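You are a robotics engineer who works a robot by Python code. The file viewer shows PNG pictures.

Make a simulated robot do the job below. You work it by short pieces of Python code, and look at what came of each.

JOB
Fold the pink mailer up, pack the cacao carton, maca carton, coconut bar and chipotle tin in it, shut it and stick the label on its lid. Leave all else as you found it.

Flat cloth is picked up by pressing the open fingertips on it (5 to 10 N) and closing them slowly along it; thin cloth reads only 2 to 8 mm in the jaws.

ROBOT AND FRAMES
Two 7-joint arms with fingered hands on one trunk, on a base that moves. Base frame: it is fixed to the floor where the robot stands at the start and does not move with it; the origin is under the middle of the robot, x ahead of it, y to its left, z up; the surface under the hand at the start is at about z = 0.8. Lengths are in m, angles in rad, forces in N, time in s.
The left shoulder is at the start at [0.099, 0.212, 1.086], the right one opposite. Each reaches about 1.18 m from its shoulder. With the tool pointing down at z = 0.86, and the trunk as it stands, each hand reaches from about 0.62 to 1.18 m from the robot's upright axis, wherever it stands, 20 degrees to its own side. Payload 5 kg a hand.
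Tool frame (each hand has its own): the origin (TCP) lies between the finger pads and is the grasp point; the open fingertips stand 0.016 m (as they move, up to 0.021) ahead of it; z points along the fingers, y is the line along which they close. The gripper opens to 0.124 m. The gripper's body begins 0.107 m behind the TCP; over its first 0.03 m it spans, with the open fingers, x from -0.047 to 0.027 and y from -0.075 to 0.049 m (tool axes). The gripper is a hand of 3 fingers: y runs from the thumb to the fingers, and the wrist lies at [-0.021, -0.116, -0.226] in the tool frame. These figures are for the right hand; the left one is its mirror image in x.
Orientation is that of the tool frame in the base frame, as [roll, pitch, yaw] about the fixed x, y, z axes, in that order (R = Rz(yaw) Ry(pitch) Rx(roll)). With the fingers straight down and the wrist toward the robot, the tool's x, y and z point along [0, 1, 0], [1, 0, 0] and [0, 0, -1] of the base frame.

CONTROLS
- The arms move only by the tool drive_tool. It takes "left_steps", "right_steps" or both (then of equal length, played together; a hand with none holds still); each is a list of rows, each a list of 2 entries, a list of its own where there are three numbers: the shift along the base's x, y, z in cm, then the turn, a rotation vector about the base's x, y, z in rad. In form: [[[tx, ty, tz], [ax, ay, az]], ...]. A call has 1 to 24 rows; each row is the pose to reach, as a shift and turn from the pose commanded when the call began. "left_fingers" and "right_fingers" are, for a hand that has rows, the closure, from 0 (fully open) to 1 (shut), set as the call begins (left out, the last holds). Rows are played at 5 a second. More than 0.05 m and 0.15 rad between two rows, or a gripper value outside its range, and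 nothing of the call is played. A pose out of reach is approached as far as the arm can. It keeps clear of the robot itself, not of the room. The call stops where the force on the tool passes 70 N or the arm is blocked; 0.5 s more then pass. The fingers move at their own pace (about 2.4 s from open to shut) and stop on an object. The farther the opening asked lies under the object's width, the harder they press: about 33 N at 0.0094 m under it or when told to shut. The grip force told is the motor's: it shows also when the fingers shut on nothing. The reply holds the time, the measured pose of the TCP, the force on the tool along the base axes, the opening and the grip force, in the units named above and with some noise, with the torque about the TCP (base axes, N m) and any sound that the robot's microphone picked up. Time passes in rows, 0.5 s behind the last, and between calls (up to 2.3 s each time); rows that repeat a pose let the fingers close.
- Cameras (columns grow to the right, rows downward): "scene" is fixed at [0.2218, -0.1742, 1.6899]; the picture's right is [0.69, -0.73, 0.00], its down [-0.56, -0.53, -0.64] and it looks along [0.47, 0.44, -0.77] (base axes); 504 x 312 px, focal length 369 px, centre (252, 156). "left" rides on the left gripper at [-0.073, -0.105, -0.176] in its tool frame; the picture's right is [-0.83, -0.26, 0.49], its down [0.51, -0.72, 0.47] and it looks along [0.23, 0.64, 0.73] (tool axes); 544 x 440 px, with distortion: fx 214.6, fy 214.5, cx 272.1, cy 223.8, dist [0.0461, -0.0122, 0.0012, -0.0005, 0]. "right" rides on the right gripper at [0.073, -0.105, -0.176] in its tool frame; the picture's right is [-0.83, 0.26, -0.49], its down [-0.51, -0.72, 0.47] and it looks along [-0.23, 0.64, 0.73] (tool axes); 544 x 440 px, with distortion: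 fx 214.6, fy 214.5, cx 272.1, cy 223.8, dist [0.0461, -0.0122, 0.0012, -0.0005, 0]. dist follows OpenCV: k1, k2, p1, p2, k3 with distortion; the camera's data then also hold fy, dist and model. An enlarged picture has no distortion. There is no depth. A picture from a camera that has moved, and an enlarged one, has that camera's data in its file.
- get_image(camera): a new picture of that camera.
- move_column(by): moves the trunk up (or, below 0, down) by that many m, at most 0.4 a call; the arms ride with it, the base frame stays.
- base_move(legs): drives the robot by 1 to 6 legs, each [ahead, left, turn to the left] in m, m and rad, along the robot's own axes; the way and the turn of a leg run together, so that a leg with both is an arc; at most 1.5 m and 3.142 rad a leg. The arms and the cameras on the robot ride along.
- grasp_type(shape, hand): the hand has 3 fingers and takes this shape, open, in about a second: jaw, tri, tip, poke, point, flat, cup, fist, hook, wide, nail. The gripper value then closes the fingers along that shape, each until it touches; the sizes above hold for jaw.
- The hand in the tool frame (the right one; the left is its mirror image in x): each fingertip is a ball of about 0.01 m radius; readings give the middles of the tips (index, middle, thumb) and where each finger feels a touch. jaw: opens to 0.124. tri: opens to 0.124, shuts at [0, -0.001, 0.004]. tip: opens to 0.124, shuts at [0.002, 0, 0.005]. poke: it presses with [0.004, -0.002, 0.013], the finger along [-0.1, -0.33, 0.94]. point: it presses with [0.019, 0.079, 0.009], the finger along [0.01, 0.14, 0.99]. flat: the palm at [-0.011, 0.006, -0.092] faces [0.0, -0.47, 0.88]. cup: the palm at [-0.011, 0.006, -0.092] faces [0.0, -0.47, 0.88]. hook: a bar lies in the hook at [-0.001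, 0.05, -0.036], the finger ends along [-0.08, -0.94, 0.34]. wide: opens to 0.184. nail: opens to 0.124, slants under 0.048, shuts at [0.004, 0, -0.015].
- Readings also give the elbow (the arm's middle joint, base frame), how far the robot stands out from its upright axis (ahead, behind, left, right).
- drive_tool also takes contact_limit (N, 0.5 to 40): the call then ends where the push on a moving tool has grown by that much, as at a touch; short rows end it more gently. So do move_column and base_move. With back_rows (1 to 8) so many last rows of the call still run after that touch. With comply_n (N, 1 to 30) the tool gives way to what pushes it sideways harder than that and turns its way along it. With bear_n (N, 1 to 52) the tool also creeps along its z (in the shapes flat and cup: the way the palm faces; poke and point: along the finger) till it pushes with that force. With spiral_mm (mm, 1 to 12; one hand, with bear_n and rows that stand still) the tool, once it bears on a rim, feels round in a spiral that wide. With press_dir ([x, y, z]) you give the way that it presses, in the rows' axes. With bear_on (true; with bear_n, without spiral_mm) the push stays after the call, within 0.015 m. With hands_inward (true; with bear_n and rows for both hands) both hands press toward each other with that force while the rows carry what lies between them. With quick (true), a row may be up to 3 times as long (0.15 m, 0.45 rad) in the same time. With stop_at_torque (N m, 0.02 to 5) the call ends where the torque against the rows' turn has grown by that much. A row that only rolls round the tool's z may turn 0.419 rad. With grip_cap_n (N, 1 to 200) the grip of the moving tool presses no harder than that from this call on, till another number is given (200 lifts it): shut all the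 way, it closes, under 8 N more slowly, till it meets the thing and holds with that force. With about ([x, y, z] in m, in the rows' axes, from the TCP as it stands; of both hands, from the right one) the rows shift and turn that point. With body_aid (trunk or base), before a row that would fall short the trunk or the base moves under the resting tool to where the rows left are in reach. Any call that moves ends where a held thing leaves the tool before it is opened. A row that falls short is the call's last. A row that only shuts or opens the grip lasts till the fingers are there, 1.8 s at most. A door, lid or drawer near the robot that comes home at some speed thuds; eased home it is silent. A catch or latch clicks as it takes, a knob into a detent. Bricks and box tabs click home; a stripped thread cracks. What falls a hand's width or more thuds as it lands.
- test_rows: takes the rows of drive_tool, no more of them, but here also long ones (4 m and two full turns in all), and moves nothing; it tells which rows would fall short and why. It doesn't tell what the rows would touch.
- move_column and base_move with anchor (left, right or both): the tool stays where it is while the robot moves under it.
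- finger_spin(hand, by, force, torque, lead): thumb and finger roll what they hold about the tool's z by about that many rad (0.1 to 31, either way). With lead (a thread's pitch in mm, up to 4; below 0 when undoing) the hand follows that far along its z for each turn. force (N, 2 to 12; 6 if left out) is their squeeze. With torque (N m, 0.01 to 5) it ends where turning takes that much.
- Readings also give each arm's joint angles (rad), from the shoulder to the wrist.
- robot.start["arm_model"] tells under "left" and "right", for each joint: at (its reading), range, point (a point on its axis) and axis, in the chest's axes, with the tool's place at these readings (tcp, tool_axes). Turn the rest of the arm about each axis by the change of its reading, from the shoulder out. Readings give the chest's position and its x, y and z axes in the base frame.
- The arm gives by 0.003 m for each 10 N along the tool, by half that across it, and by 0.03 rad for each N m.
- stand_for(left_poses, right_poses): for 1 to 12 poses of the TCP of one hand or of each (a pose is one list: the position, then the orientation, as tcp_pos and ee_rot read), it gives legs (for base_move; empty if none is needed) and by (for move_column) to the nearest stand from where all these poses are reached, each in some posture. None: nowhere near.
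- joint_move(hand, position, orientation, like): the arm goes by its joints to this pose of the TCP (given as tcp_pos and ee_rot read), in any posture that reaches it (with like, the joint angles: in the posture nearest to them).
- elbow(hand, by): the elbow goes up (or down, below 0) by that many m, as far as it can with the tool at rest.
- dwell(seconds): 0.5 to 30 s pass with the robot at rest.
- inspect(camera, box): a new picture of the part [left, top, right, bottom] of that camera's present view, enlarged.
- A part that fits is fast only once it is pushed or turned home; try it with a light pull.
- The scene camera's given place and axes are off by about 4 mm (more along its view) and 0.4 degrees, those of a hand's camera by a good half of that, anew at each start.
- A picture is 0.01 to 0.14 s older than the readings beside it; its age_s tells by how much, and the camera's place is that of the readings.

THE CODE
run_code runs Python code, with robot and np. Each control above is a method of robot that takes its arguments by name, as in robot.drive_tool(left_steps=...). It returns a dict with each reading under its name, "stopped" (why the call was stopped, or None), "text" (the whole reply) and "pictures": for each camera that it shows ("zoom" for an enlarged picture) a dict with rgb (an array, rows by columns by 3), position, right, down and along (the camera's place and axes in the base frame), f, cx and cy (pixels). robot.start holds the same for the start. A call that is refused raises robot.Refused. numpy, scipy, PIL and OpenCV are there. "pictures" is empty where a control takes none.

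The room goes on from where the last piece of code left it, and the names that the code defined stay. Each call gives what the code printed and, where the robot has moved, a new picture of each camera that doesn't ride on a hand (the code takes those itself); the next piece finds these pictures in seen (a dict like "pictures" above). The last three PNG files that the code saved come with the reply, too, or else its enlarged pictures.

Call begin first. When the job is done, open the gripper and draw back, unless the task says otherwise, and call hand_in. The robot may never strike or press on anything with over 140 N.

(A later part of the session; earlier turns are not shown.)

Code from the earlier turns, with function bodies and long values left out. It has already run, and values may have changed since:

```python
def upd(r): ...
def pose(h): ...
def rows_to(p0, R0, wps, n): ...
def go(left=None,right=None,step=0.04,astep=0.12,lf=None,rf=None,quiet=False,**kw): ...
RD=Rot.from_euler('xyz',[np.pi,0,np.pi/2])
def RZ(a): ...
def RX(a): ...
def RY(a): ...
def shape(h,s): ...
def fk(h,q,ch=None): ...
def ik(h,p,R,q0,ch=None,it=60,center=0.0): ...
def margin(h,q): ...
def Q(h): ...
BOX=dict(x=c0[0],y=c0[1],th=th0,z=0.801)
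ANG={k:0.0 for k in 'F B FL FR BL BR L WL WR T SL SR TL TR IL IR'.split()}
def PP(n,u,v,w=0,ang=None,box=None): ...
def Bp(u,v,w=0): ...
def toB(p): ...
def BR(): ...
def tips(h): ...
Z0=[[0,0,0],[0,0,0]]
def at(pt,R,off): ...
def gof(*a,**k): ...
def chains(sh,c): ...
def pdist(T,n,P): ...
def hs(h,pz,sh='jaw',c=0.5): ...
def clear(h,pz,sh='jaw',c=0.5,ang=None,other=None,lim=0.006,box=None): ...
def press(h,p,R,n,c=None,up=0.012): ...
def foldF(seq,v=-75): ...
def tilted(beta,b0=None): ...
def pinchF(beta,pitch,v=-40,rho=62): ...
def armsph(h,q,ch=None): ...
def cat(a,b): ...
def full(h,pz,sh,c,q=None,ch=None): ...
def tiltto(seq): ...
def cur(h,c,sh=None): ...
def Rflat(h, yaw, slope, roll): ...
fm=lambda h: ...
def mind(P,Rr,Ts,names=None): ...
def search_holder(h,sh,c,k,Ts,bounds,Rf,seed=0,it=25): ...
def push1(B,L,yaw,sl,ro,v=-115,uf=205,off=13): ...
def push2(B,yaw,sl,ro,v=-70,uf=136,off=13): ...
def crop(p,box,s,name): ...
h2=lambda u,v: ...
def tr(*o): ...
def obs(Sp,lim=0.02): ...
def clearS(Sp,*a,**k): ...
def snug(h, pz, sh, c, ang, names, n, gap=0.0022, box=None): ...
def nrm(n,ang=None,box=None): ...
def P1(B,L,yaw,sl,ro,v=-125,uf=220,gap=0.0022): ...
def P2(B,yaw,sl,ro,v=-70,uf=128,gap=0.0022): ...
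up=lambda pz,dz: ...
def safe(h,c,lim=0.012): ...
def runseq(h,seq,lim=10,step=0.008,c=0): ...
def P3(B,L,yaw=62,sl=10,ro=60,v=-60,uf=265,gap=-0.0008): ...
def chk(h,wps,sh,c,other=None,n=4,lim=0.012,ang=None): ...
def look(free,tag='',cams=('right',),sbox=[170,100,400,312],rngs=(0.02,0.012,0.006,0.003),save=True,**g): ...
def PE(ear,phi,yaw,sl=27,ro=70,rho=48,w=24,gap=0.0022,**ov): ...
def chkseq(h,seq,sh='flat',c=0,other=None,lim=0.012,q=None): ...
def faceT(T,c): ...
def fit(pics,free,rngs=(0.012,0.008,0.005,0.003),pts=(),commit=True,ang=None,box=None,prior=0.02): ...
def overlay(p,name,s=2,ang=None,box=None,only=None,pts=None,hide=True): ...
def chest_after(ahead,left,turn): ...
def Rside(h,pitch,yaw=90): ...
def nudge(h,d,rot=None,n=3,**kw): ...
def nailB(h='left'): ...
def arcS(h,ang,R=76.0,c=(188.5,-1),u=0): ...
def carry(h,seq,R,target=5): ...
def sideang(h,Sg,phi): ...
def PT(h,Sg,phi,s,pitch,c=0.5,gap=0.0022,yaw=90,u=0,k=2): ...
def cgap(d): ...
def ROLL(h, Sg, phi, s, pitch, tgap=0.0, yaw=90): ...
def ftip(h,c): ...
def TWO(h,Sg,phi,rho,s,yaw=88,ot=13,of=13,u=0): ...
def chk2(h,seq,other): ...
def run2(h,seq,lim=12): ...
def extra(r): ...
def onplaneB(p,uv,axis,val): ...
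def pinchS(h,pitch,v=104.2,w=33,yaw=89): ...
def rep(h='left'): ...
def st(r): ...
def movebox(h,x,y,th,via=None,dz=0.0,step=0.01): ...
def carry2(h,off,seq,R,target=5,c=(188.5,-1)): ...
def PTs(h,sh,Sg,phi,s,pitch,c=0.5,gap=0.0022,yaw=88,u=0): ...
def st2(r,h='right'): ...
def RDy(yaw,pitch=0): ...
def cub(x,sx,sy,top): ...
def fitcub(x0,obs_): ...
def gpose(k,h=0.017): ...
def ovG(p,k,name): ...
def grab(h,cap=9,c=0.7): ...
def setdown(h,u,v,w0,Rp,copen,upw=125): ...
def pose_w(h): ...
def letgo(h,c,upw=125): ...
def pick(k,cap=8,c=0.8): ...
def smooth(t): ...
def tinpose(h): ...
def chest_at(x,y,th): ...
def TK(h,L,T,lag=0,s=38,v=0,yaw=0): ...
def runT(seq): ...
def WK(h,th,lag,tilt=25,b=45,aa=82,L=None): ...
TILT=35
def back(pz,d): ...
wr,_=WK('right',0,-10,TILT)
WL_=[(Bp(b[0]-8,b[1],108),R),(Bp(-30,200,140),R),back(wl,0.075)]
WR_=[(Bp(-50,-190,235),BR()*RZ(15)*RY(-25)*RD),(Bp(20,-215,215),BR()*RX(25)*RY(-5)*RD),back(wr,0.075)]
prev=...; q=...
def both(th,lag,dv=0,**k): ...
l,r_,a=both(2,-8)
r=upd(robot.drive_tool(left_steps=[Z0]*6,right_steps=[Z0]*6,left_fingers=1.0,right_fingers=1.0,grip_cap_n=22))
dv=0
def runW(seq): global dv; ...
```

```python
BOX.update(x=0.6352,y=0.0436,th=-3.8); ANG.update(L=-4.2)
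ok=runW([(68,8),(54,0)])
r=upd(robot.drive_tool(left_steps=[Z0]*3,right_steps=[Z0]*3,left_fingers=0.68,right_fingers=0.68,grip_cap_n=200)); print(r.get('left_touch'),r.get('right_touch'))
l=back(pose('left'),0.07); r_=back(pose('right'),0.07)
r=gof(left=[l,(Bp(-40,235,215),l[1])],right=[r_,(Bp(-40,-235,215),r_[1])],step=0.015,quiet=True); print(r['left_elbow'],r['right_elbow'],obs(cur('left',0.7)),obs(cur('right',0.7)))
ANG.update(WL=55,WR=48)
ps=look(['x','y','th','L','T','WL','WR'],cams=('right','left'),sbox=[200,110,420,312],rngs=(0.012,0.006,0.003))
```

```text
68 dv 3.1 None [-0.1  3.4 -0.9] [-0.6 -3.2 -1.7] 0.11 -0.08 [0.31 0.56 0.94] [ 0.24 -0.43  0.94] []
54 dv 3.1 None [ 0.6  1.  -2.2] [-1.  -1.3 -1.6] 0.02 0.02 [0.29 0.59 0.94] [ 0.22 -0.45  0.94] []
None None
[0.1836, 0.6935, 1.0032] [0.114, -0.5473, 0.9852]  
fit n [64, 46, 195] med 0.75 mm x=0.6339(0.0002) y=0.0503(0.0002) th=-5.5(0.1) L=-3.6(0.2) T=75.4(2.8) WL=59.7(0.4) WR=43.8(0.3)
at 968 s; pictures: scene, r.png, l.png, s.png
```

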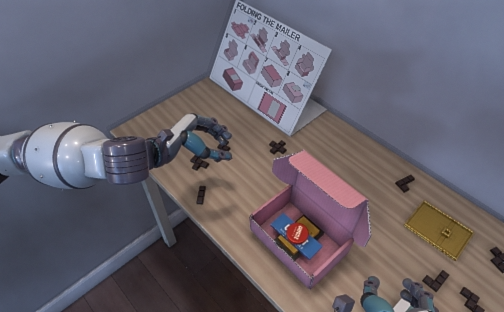

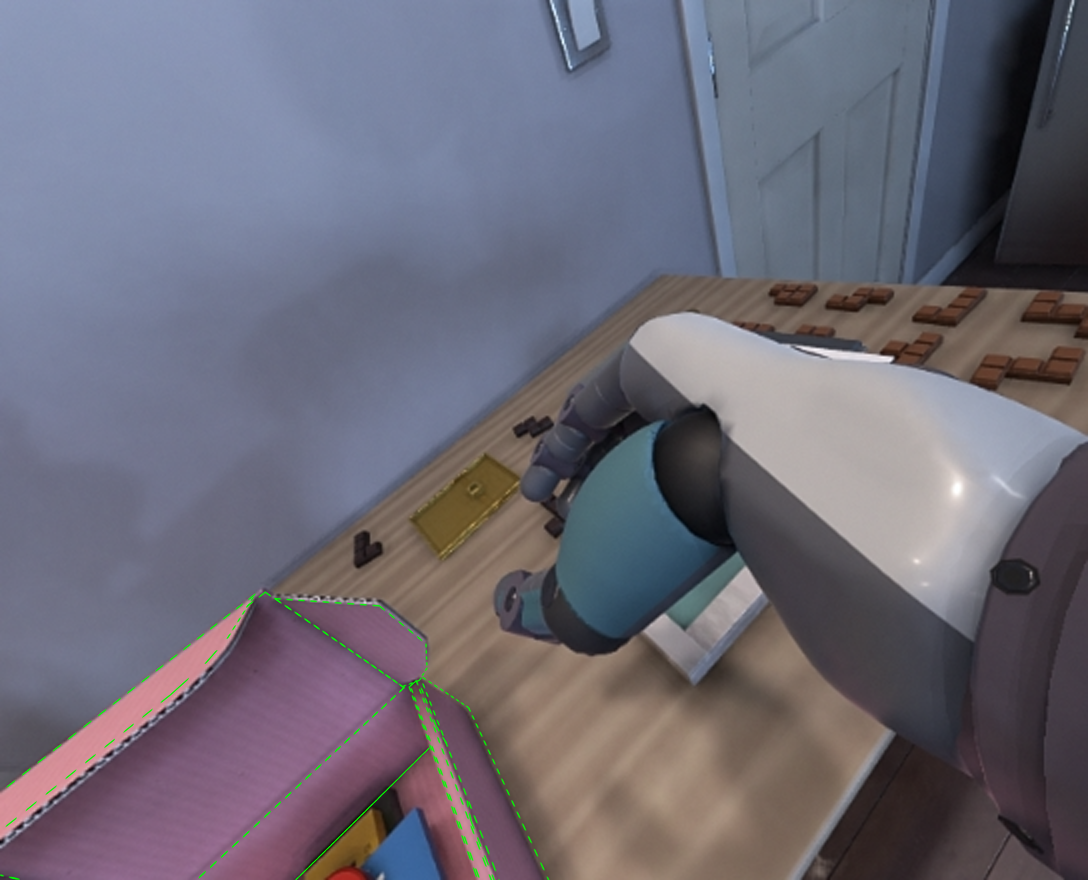

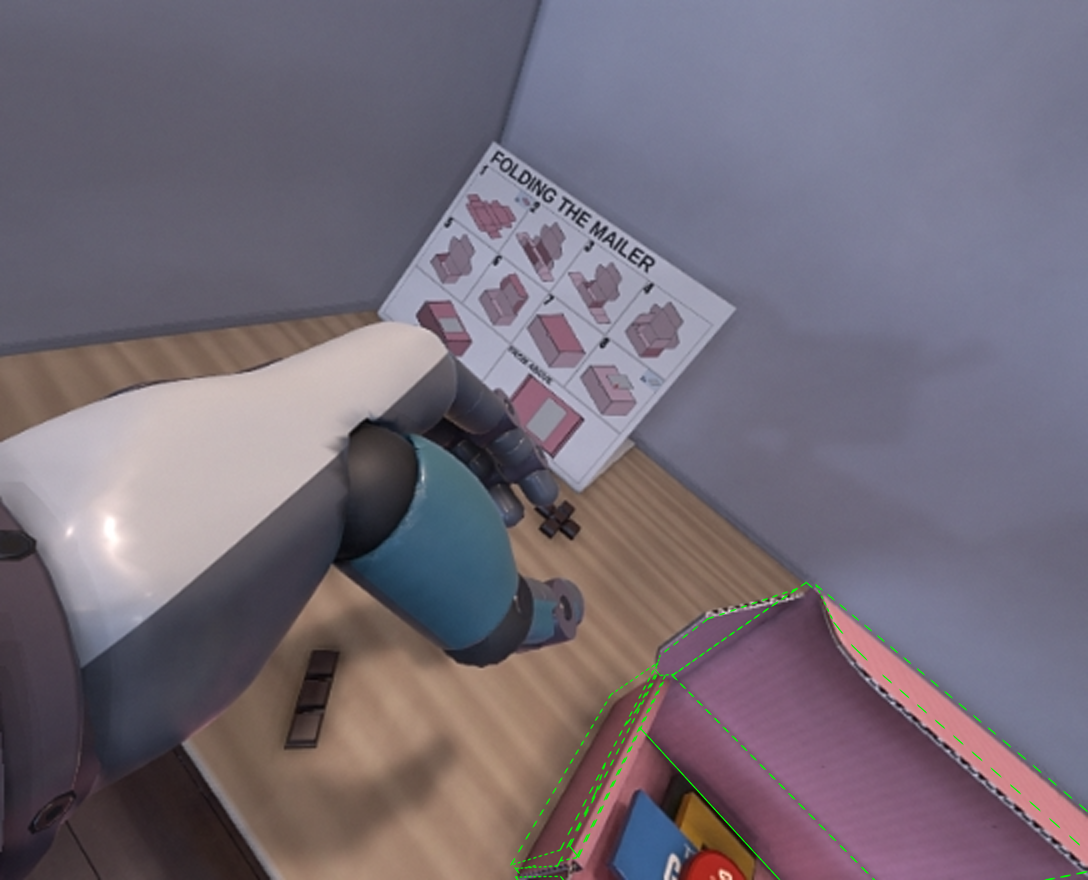

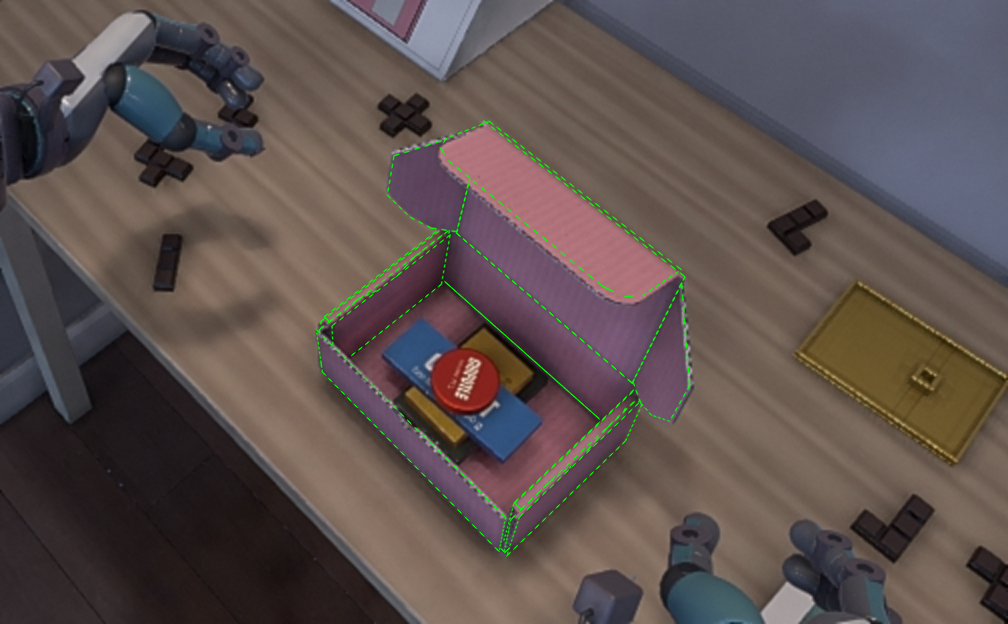

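```python
ANG.update(T=77)
def WF(h,th,L,aa=100,b=40,yaw=25,sl=15,ro=100,gap=0.002):
    sv=1 if h=='left' else -1; n='WL' if h=='left' else 'WR'
    a=dict(ANG,WL=th,WR=th,L=L)
    R=Rflat(h,-sv*yaw,sl,ro); tip=np.array([sv*0.015,0.1306,-0.0239])
    return at(PP(n,149+aa,sv*(96.5+b),-(3+10)+2-gap*1000,ang=a),R,tip),a
fseq=[(44,-3,12),(60,-3,14),(75,-3,18),(88,-3,22),(98,-3,25),(98,10,25),(98,25,25),(98,40,25),(98,52,25)]
q={h:Q(h) for h in ('left','right')}
for h in q:
    for w in rows_to(*pose(h),[WF(h,44,-3,yaw=12)[0]],[10]): q[h],e=ik(h,*w,q[h],center=0.03)
print(np.round(q['left'],2),np.round(q['right'],2))
for th,L_,yw in fseq:
    Sp={}
    for h in q:
        pz_,a=WF(h,th,L_,yaw=yw); q[h],e=ik(h,*pz_,q[h],center=0.03); Sp[h]=cat(hs(h,pz_,'flat',0),armsph(h,q[h]))
    print(th,L_,'m%.2f %.2f'%(margin('left',q['left']),margin('right',q['right'])),np.round(fk('left',q['left'])[2][3],2),np.round(fk('right',q['right'])[2][3],2),np.round(toB(pz_[0]+pz_[1].apply([-0.015,0.1306,-0.0239]))),clearS(Sp['right'],a,Sp['left'],lim=0.02),obs(Sp['left']))
```

```text
[ 1.15  0.64 -0.29  2.22  0.61 -1.02  2.13] [ 1.22  0.41 -0.42  2.19  0.44 -1.12  2.13]
44 -3 m0.30 0.32 [0.2  0.52 0.76] [ 0.15 -0.33  0.73] [  65. -134.  179.] WR:m1 -10 | hands mT-mT 244  #  
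60 -3 m0.28 0.30 [0.19 0.52 0.75] [ 0.14 -0.32  0.73] [  55. -128.  180.] WR:m1 -5 | hands mT-mT 231  #  
75 -3 m0.28 0.30 [0.19 0.52 0.75] [ 0.14 -0.33  0.73] [  48. -119.  180.] WR:mT -1 | hands mT-mT 215  #  
88 -3 m0.29 0.30 [0.18 0.53 0.76] [ 0.14 -0.34  0.73] [  44. -111.  181.] WR:mT -0 | T:iT 15 | hands mT-mT 198  #  
98 -3 m0.31 0.32 [0.18 0.54 0.76] [ 0.13 -0.34  0.73] [  42. -104.  181.] WR:mT 0 | T:iT 11 | hands mT-mT 184  #  
98 10 m0.25 0.26 [0.16 0.54 0.75] [ 0.12 -0.34  0.72] [  19. -104.  171.] WR:mT 0 | T:iT 9 | hands mT-mT 184  #  
98 25 m0.20 0.21 [0.14 0.54 0.73] [ 0.09 -0.34  0.7 ] [  -3. -104.  153.] WR:mT -0 | T:iT 8 | hands mT-mT 184  #  
98 40 m0.17 0.18 [0.11 0.54 0.72] [ 0.06 -0.33  0.69] [ -20. -104.  131.] L:iT 16 | WR:mT -0 | T:iT 9 | hands mT-mT 184  #  
98 52 m0.16 0.17 [0.09 0.54 0.71] [ 0.04 -0.33  0.68] [ -29. -104.  110.] L:iT 10 | WR:mT -0 | T:i2 10 | hands mT-mT 184  #
at 968 s; pictures: none, as the robot has not moved
```

```python
r=upd(robot.base_move(legs=[[-0.12,-0.015,0]])); print(r['robot x, y, heading'],r['left_elbow'],r['stopped'])
shape('left','flat'); shape('right','flat')
def out(pz,h,d): return (pz[0]+BR().apply([0,(1 if h=='left' else -1)*d,0]),pz[1])
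l0=out(WF('left',60,-3,yaw=12)[0],'left',0.03); r0=out(WF('right',44,-3,yaw=12)[0],'right',0.035)
l1=(l0[0]+BR().apply([-0.08,0.03,0.02]),l0[1]); r1=(r0[0]+BR().apply([-0.08,-0.03,0.02]),r0[1])
chk('left',[l1,l0],'flat',0,n=3,lim=0.025); chk('right',[r1,r0],'flat',0,n=3,lim=0.025)
```

```text
[-0.2945, 0.0909, -0.114] [0.0574, 0.6946, 1.0019] None
[-151.  183.  228.]   #  m0.26
[-135.  147.  240.]   #  m0.32
[-120.  111.  253.]   #  m0.40
[-93. 101. 246.]   #  m0.46
[-67.  91. 240.] WL:mT 23  #  m0.53
[-40.  81. 233.] WL:m1 21  #  m0.60
[-138. -209.  228.]   #  m0.29
[-124. -166.  240.]   #  m0.35
[-110. -123.  252.]   #  m0.42
[ -83. -113.  245.]   #  m0.49
[ -57. -103.  239.] WR:mT 19  #  m0.52
[-30. -93. 232.] WR:m1 17  #  m0.55
at 971 s; pictures: scene
```

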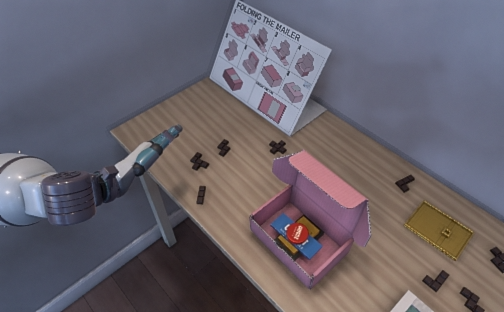

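```python
r=gof(left=[l1,l0],right=[r1,r0],step=0.025,astep=0.1,quiet=True); print(r['stopped'],r['left_elbow'],r['right_elbow'],np.round(Q('left'),2),np.round(Q('right'),2),extra(r))
print(r['left_fingertips'],r['right_fingertips'],r['left_wrist_force'],r['right_wrist_force'])
ps=look(['x','y','th','L','T','WL','WR'],cams=('right','left'),sbox=[200,110,420,312],rngs=(0.006,0.004,0.003))
```

```text
None [0.1283, 0.6126, 0.9206] [0.0766, -0.4486, 0.8914] [ 1.55  0.9  -0.8   1.91  0.69 -0.64  2.37] [ 1.61  0.68 -0.86  1.87  0.53 -0.76  2.44] []
[[-0.0173, 0.1191, -0.0303], [0.0149, 0.1307, -0.0236], [-0.0512, 0.069, -0.0574]] [[0.0165, 0.1198, -0.0302], [-0.0152, 0.1309, -0.024], [0.0508, 0.0686, -0.0581]] [-0.6, -0.5, 0.5] [0.0, -0.5, 0.2]
fit n [163, 169, 203] med 1.08 mm x=0.6343(0.0001) y=0.0498(0.0002) th=-5.7(0.1) L=-4.4(0.2) T=78.8(0.6) WL=59.5(0.8) WR=46.0(0.6)
at 975 s; pictures: scene, r.png, l.png, s.png
```

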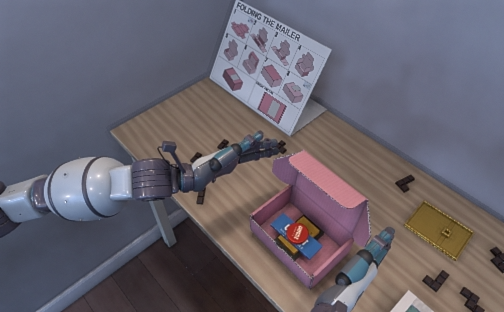

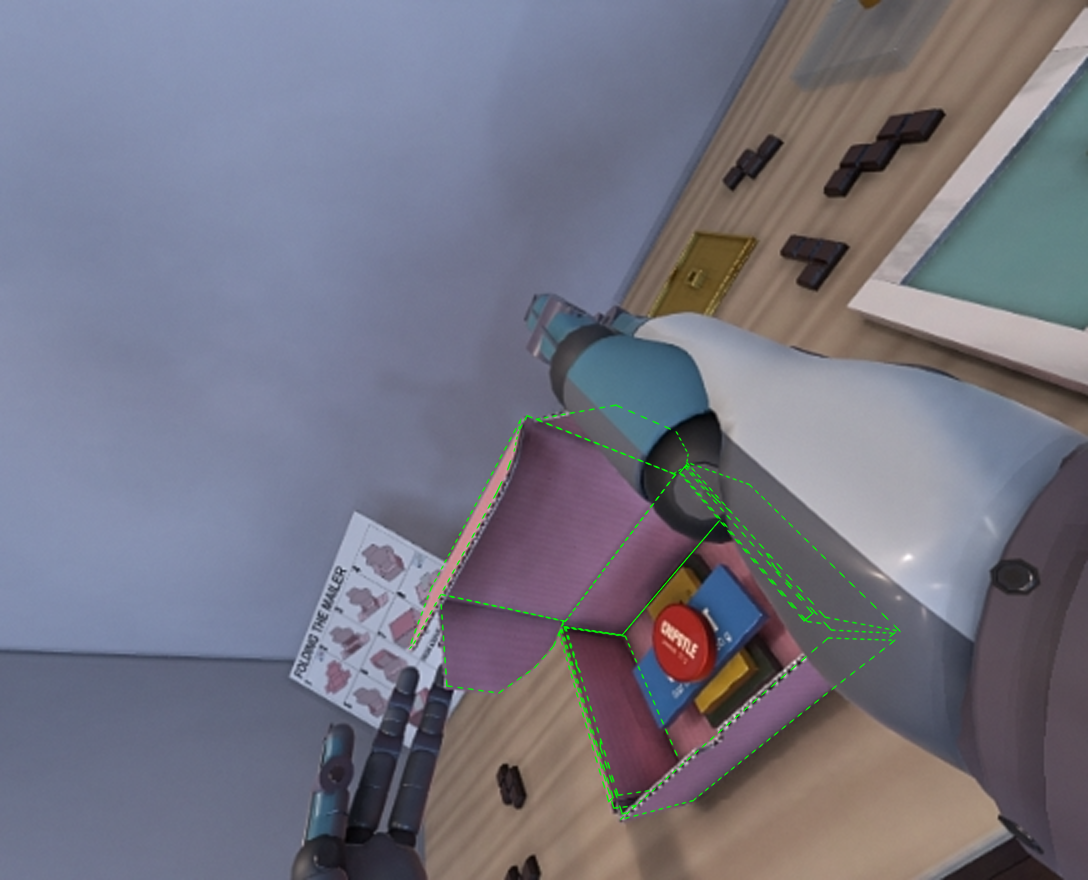

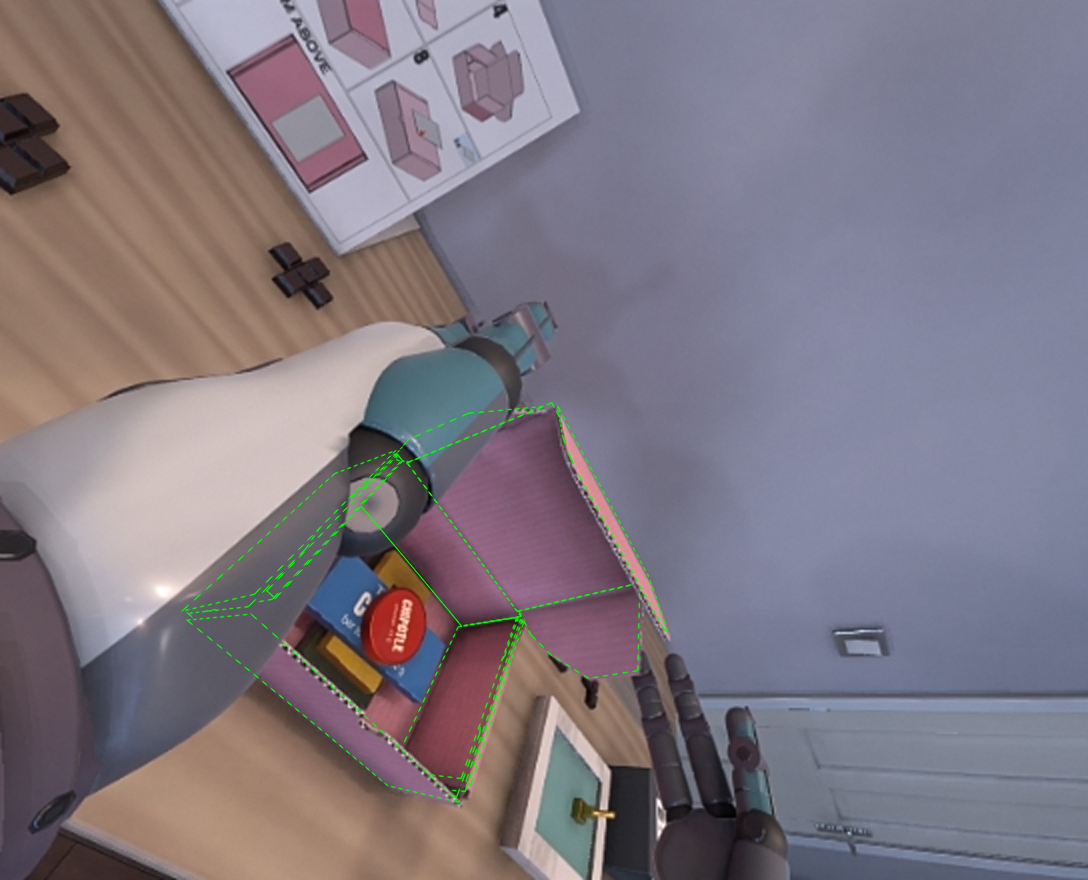

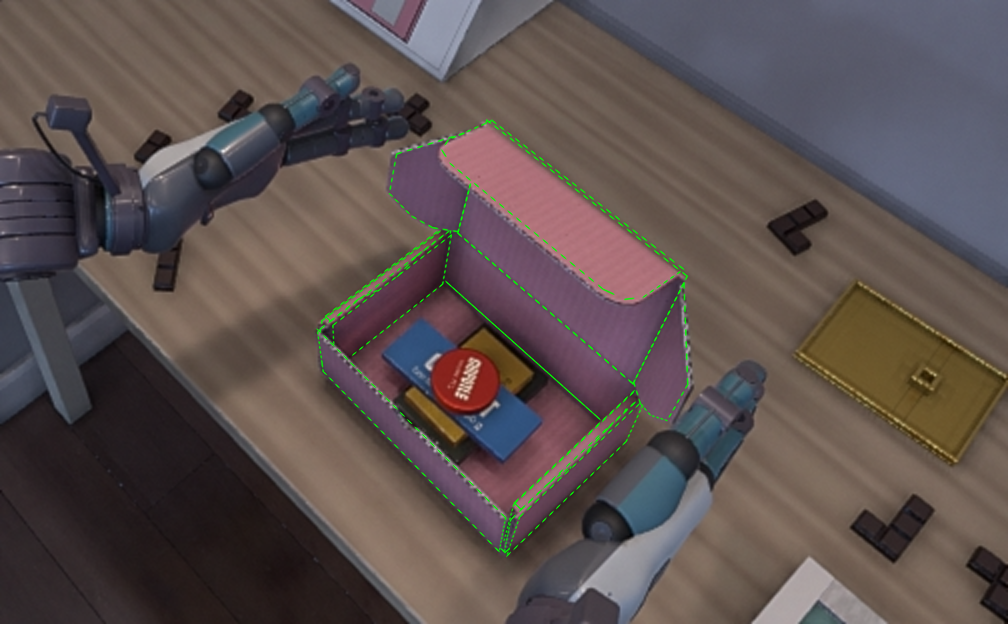

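```python
def runF(seq,lim=9,step=0.004):
    for tl,tr_,L_,yw,gap in seq:
        l,a=WF('left',tl,L_,aa=98,b=42,yaw=yw,gap=gap); r_,a=WF('right',tr_,L_,aa=98,b=42,yaw=yw,gap=gap)
        r=go(left=l,right=r_,step=step,astep=0.04,quiet=True); Fl=BR().inv().apply(r['left_wrist_force']); Fr=BR().inv().apply(r['right_wrist_force'])
        print(tl,tr_,L_,r['stopped'],Fl.round(1),Fr.round(1),r.get('left_touch'),r.get('right_touch'),extra(r))
        if r['stopped'] or max(np.linalg.norm(Fl),np.linalg.norm(Fr))>lim: return False
    return True
ok=runF([(60,48,-4,14,0.012),(70,60,-4,16,0.005),(82,75,-4,19,0.002),(92,89,-4,22,0.001),(101,101,-4,25,0.0)])
ANG.update(WL=99,WR=99)
ps=look(['x','y','th','L','WL','WR'],cams=('right','left'),sbox=[200,110,420,312],rngs=(0.01,0.006,0.003))
```

```text
60 48 -4 None [0.4 0.3 0.9] [0.3 0.1 0. ] None [None, [-0.0166, 0.1031, -0.0397], None] []
70 60 -4 None [-0.5 -0.   0.8] [-0.1 -1.  -1.1] [None, [0.016, 0.105, -0.0364], None] [None, [-0.0157, 0.1018, -0.037], None] []
82 75 -4 None [0.4 1.4 0.7] [-0.6 -1.9 -0.5] [None, [0.0172, 0.1274, -0.0178], None] [None, [-0.0169, 0.1259, -0.0195], None] []
92 89 -4 None [ 0.2  1.3 -1. ] [ 0.  -2.4  0.1] [None, [0.0158, 0.1284, -0.0158], None] [None, [-0.0149, 0.1284, -0.0173], None] []
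101 101 -4 None [ 0.1  2.9 -1. ] [ 0.8 -2.4 -0.7] [None, [0.016, 0.1321, -0.016], None] [None, [-0.0151, 0.1297, -0.0164], None] []
fit n [129, 122, 132] med 1.00 mm x=0.6295(0.0001) y=0.0537(0.0002) th=-6.4(0.1) L=-5.0(0.3) WL=105.6(0.5) WR=93.4(0.7)
at 982 s; pictures: scene, r.png, l.png, s.png
```

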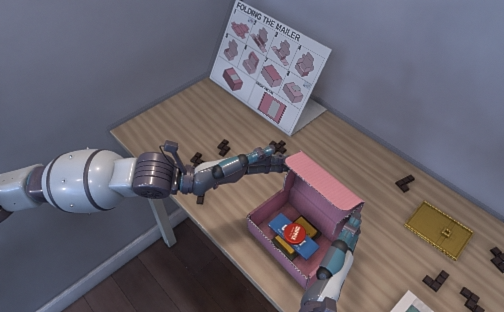

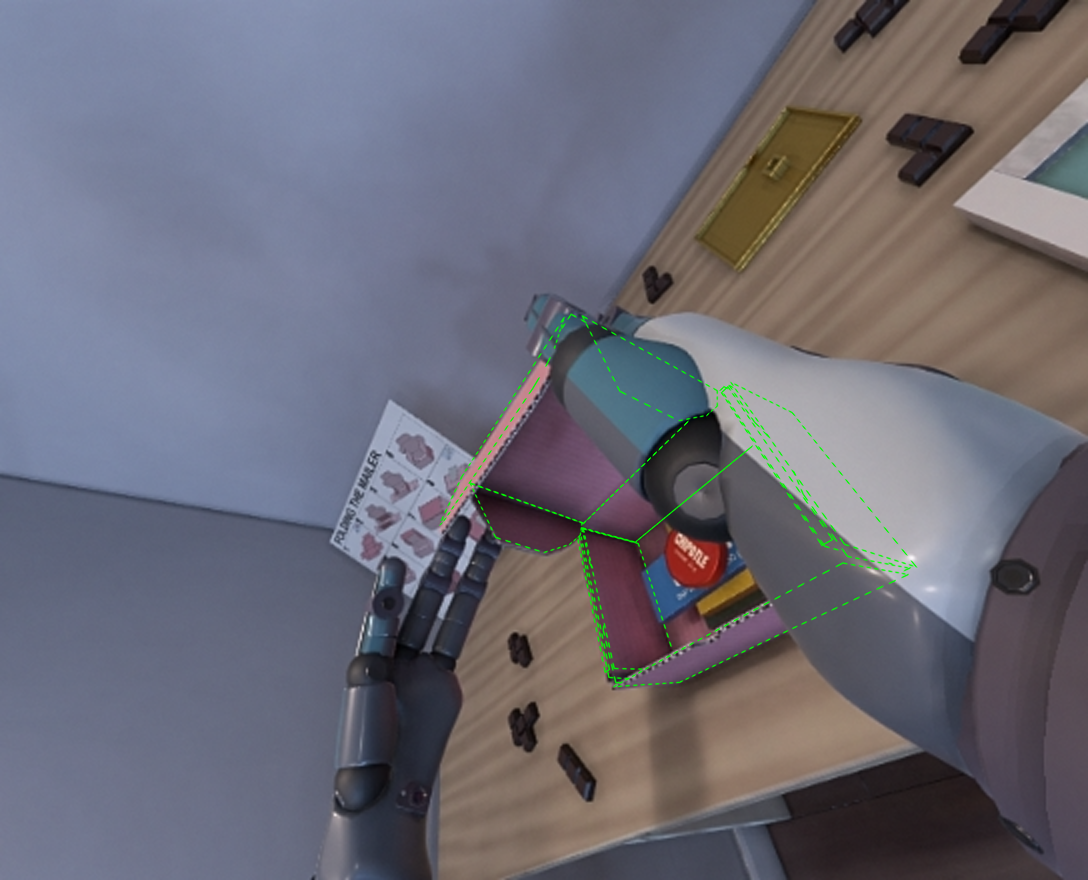

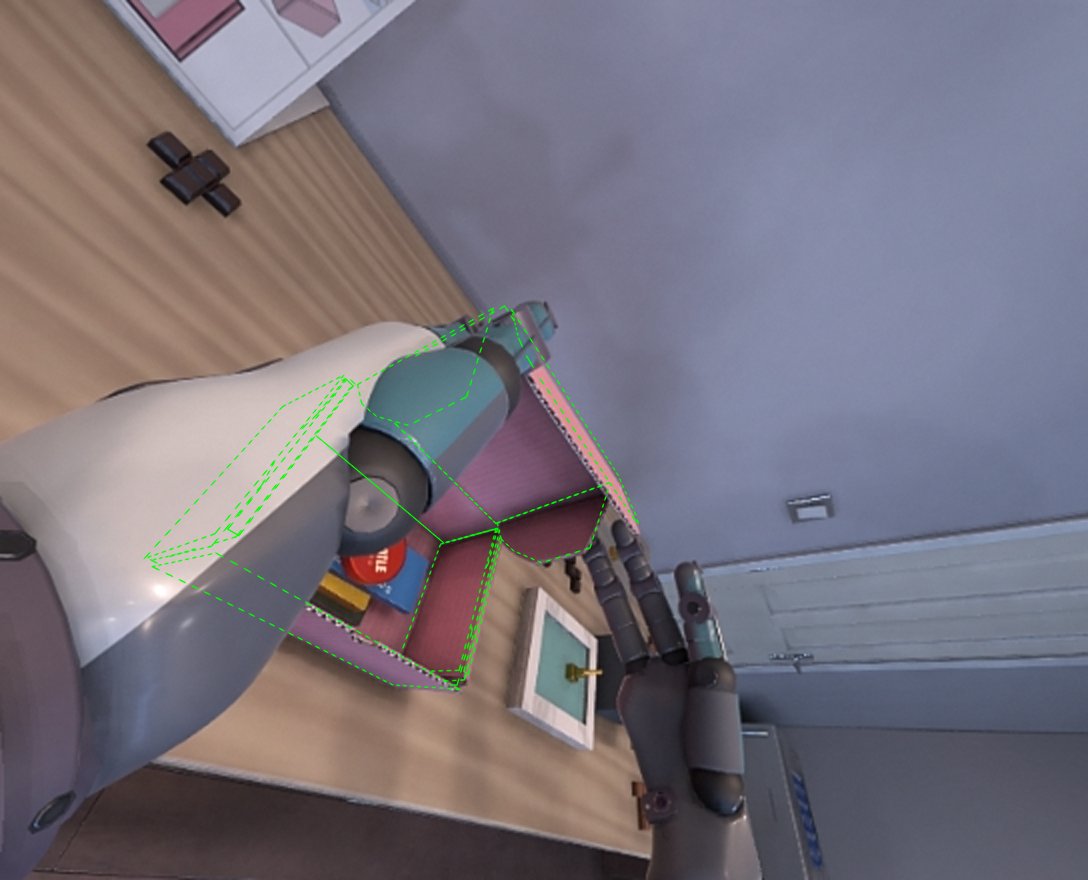

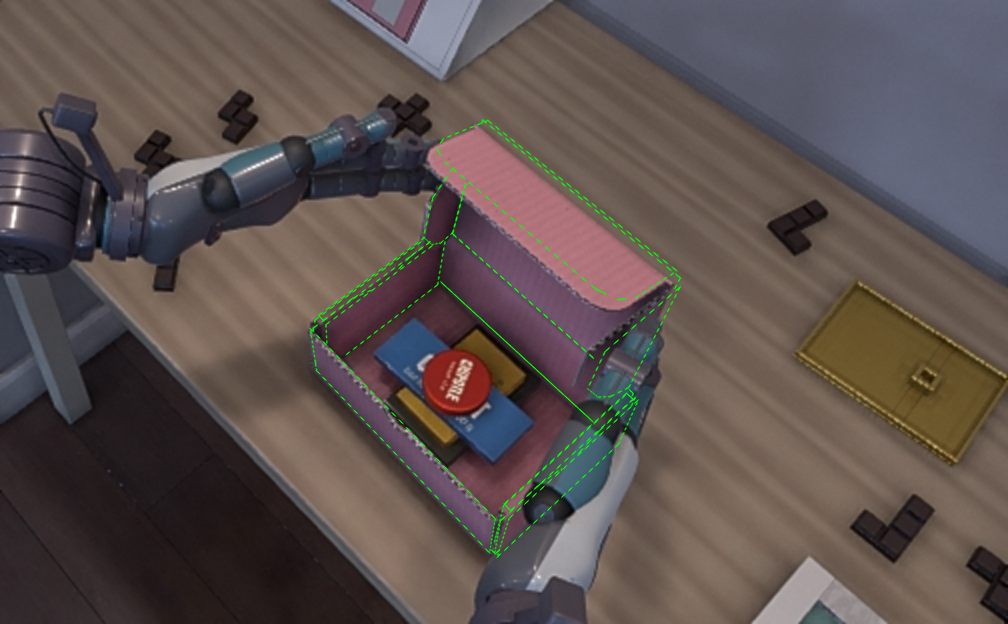

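```python
ANG.update(L=-1); fit(ps,['x','y','th','L','T','WL','WR'],rngs=(0.005,0.003))
r=nudge('right',BR().apply([0,0.003,0]),n=3); print(r['left_wrist_force'],r['right_wrist_force'])
hinge=toB(PP('L',149,0,-1.5)); print('hinge',hinge)
P0={h:pose(h) for h in ('left','right')}; T0={h:toB(tips(h)[1]) for h in P0}; print(T0)
def swing(h,d,du=0):
    t=T0[h]-hinge; c,s=np.cos(np.radians(d)),np.sin(np.radians(d))
    t2=np.array([t[0]*c-t[2]*s+du,t[1],t[0]*s+t[2]*c])+hinge
    return (P0[h][0]+Bp(*t2)-Bp(*T0[h]),P0[h][1])
def runS(ds,lim=9):
    for d in ds:
        r=go(left=swing('left',d),right=swing('right',d),step=0.003,quiet=True); Fl=BR().inv().apply(r['left_wrist_force']); Fr=BR().inv().apply(r['right_wrist_force'])
        print(d,r['stopped'],Fl.round(1),Fr.round(1),r.get('left_touch'),r.get('right_touch'),np.round(toB(tips('left')[1])),extra(r))
        if r['stopped'] or max(np.linalg.norm(Fl),np.linalg.norm(Fr))>lim: return False
    return True
L0=ANG['L']; ok=runS([6,12,18,24])
ANG.update(L=L0+23)
ps=look(['x','y','th','L','WL','WR'],cams=('right','left'),sbox=[200,110,420,312],rngs=(0.012,0.006,0.003))
```

```text
fit n [126, 130, 134] med 0.96 mm x=0.6293(0.0001) y=0.0536(0.0002) th=-6.4(0.1) L=-4.6(0.3) T=80.8(0.7) WL=106.1(0.4) WR=94.0(0.7)
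[0.3, 2.4, -0.8] [0.2, -2.4, -0.3]
hinge [75.6947 -0.     77.2799]
{'left': array([ 45.2069,  92.0779, 178.6958]), 'right': array([  47.7043, -100.364 ,  178.7343])}
6 None [0.4 2.2 0.2] [-0.1 -1.5  0. ] [None, [0.0139, 0.1306, -0.016], None] [None, [-0.0149, 0.1311, -0.016], None] [ 34.  93. 177.] []
12 None [0.5 1.  0. ] [ 0.3 -1.   0.4] [None, [0.0146, 0.1306, -0.0143], None] [None, [-0.0152, 0.1326, -0.0165], None] [ 24.  90. 168.] []
18 None [0.2 1.3 0.2] [-0.7 -1.8 -0.7] [None, [0.0152, 0.1311, -0.0146], None] [None, [-0.015, 0.1288, -0.0143], None] [ 17.  93. 164.] []
24 None [-0.5  0.5 -0.3] [-0.5 -0.9  0.2] [None, [0.0146, 0.1303, -0.0157], None] [None, [-0.015, 0.1291, -0.0134], None] [  4.  92. 158.] []
fit n [127, 137, 113] med 1.06 mm x=0.6255(0.0001) y=0.0544(0.0002) th=-6.7(0.1) L=13.4(0.2) WL=116.9(0.6) WR=114.2(0.7)
at 988 s; pictures: scene, r.png, l.png, s.png
```

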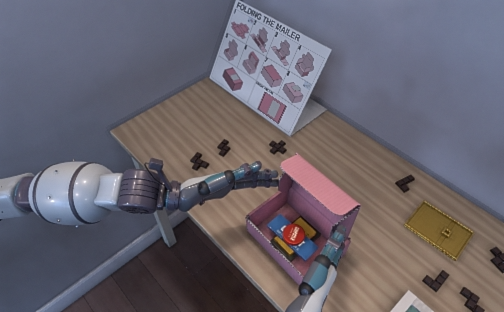

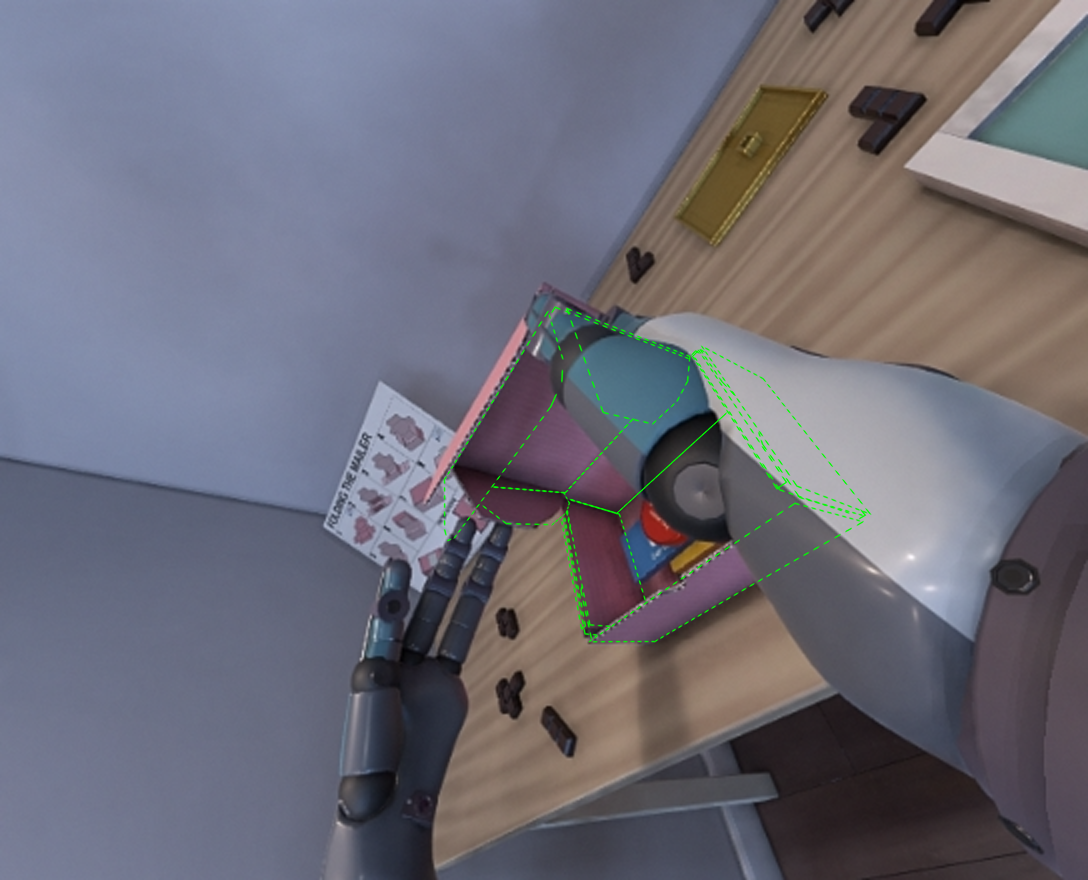

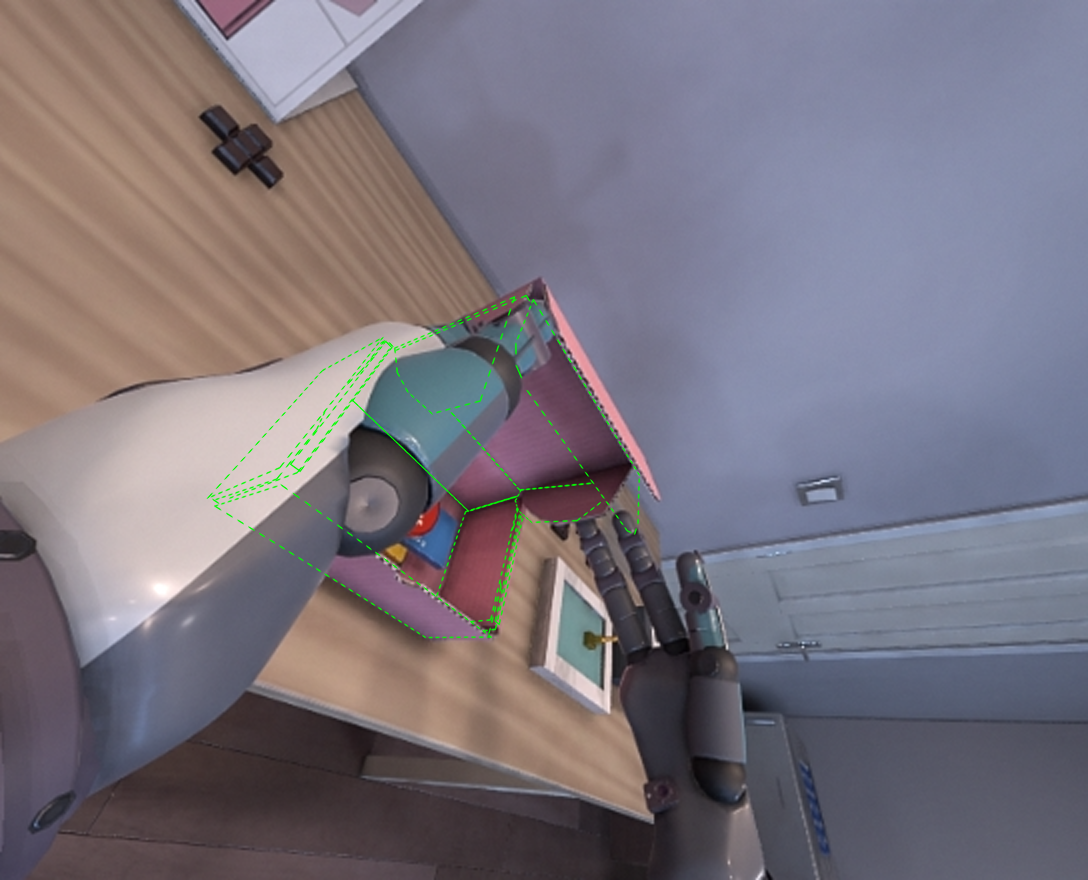

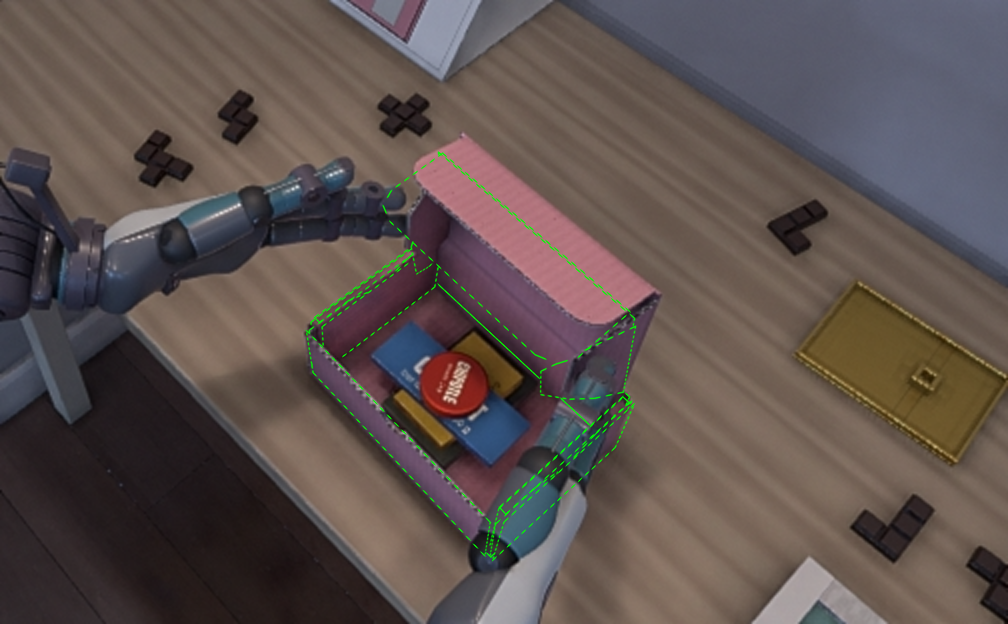

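```python
l=pose('left'); r_=pose('right')
r=gof(left=[out(l,'left',0.02),out(l,'left',0.05),(l[0]+BR().apply([-0.05,0.09,0.08]),l[1])],right=[out(r_,'right',0.02),out(r_,'right',0.05),(r_[0]+BR().apply([-0.05,-0.09,0.08]),r_[1])],step=0.01,quiet=True); print(r['stopped'],r['left_elbow'],r['right_elbow'],extra(r))
shape('left','jaw'); shape('right','jaw')
ANG.update(L=2,WL=72,WR=66,T=78)
ps=look(['x','y','th','L','T','WL','WR'],cams=('right','left'),sbox=[200,110,420,312],rngs=(0.012,0.006,0.003))
```

```text
None [0.0372, 0.7115, 1.0177] [-0.0095, -0.5444, 0.9715] []
fit n [120, 76, 146] med 1.24 mm x=0.6257(0.0001) y=0.0549(0.0002) th=-7.2(0.1) L=-3.8(0.2) T=79.0(0.9) WL=77.5(0.9) WR=69.6(1.8)
at 994 s; pictures: scene, r.png, l.png, s.png
```

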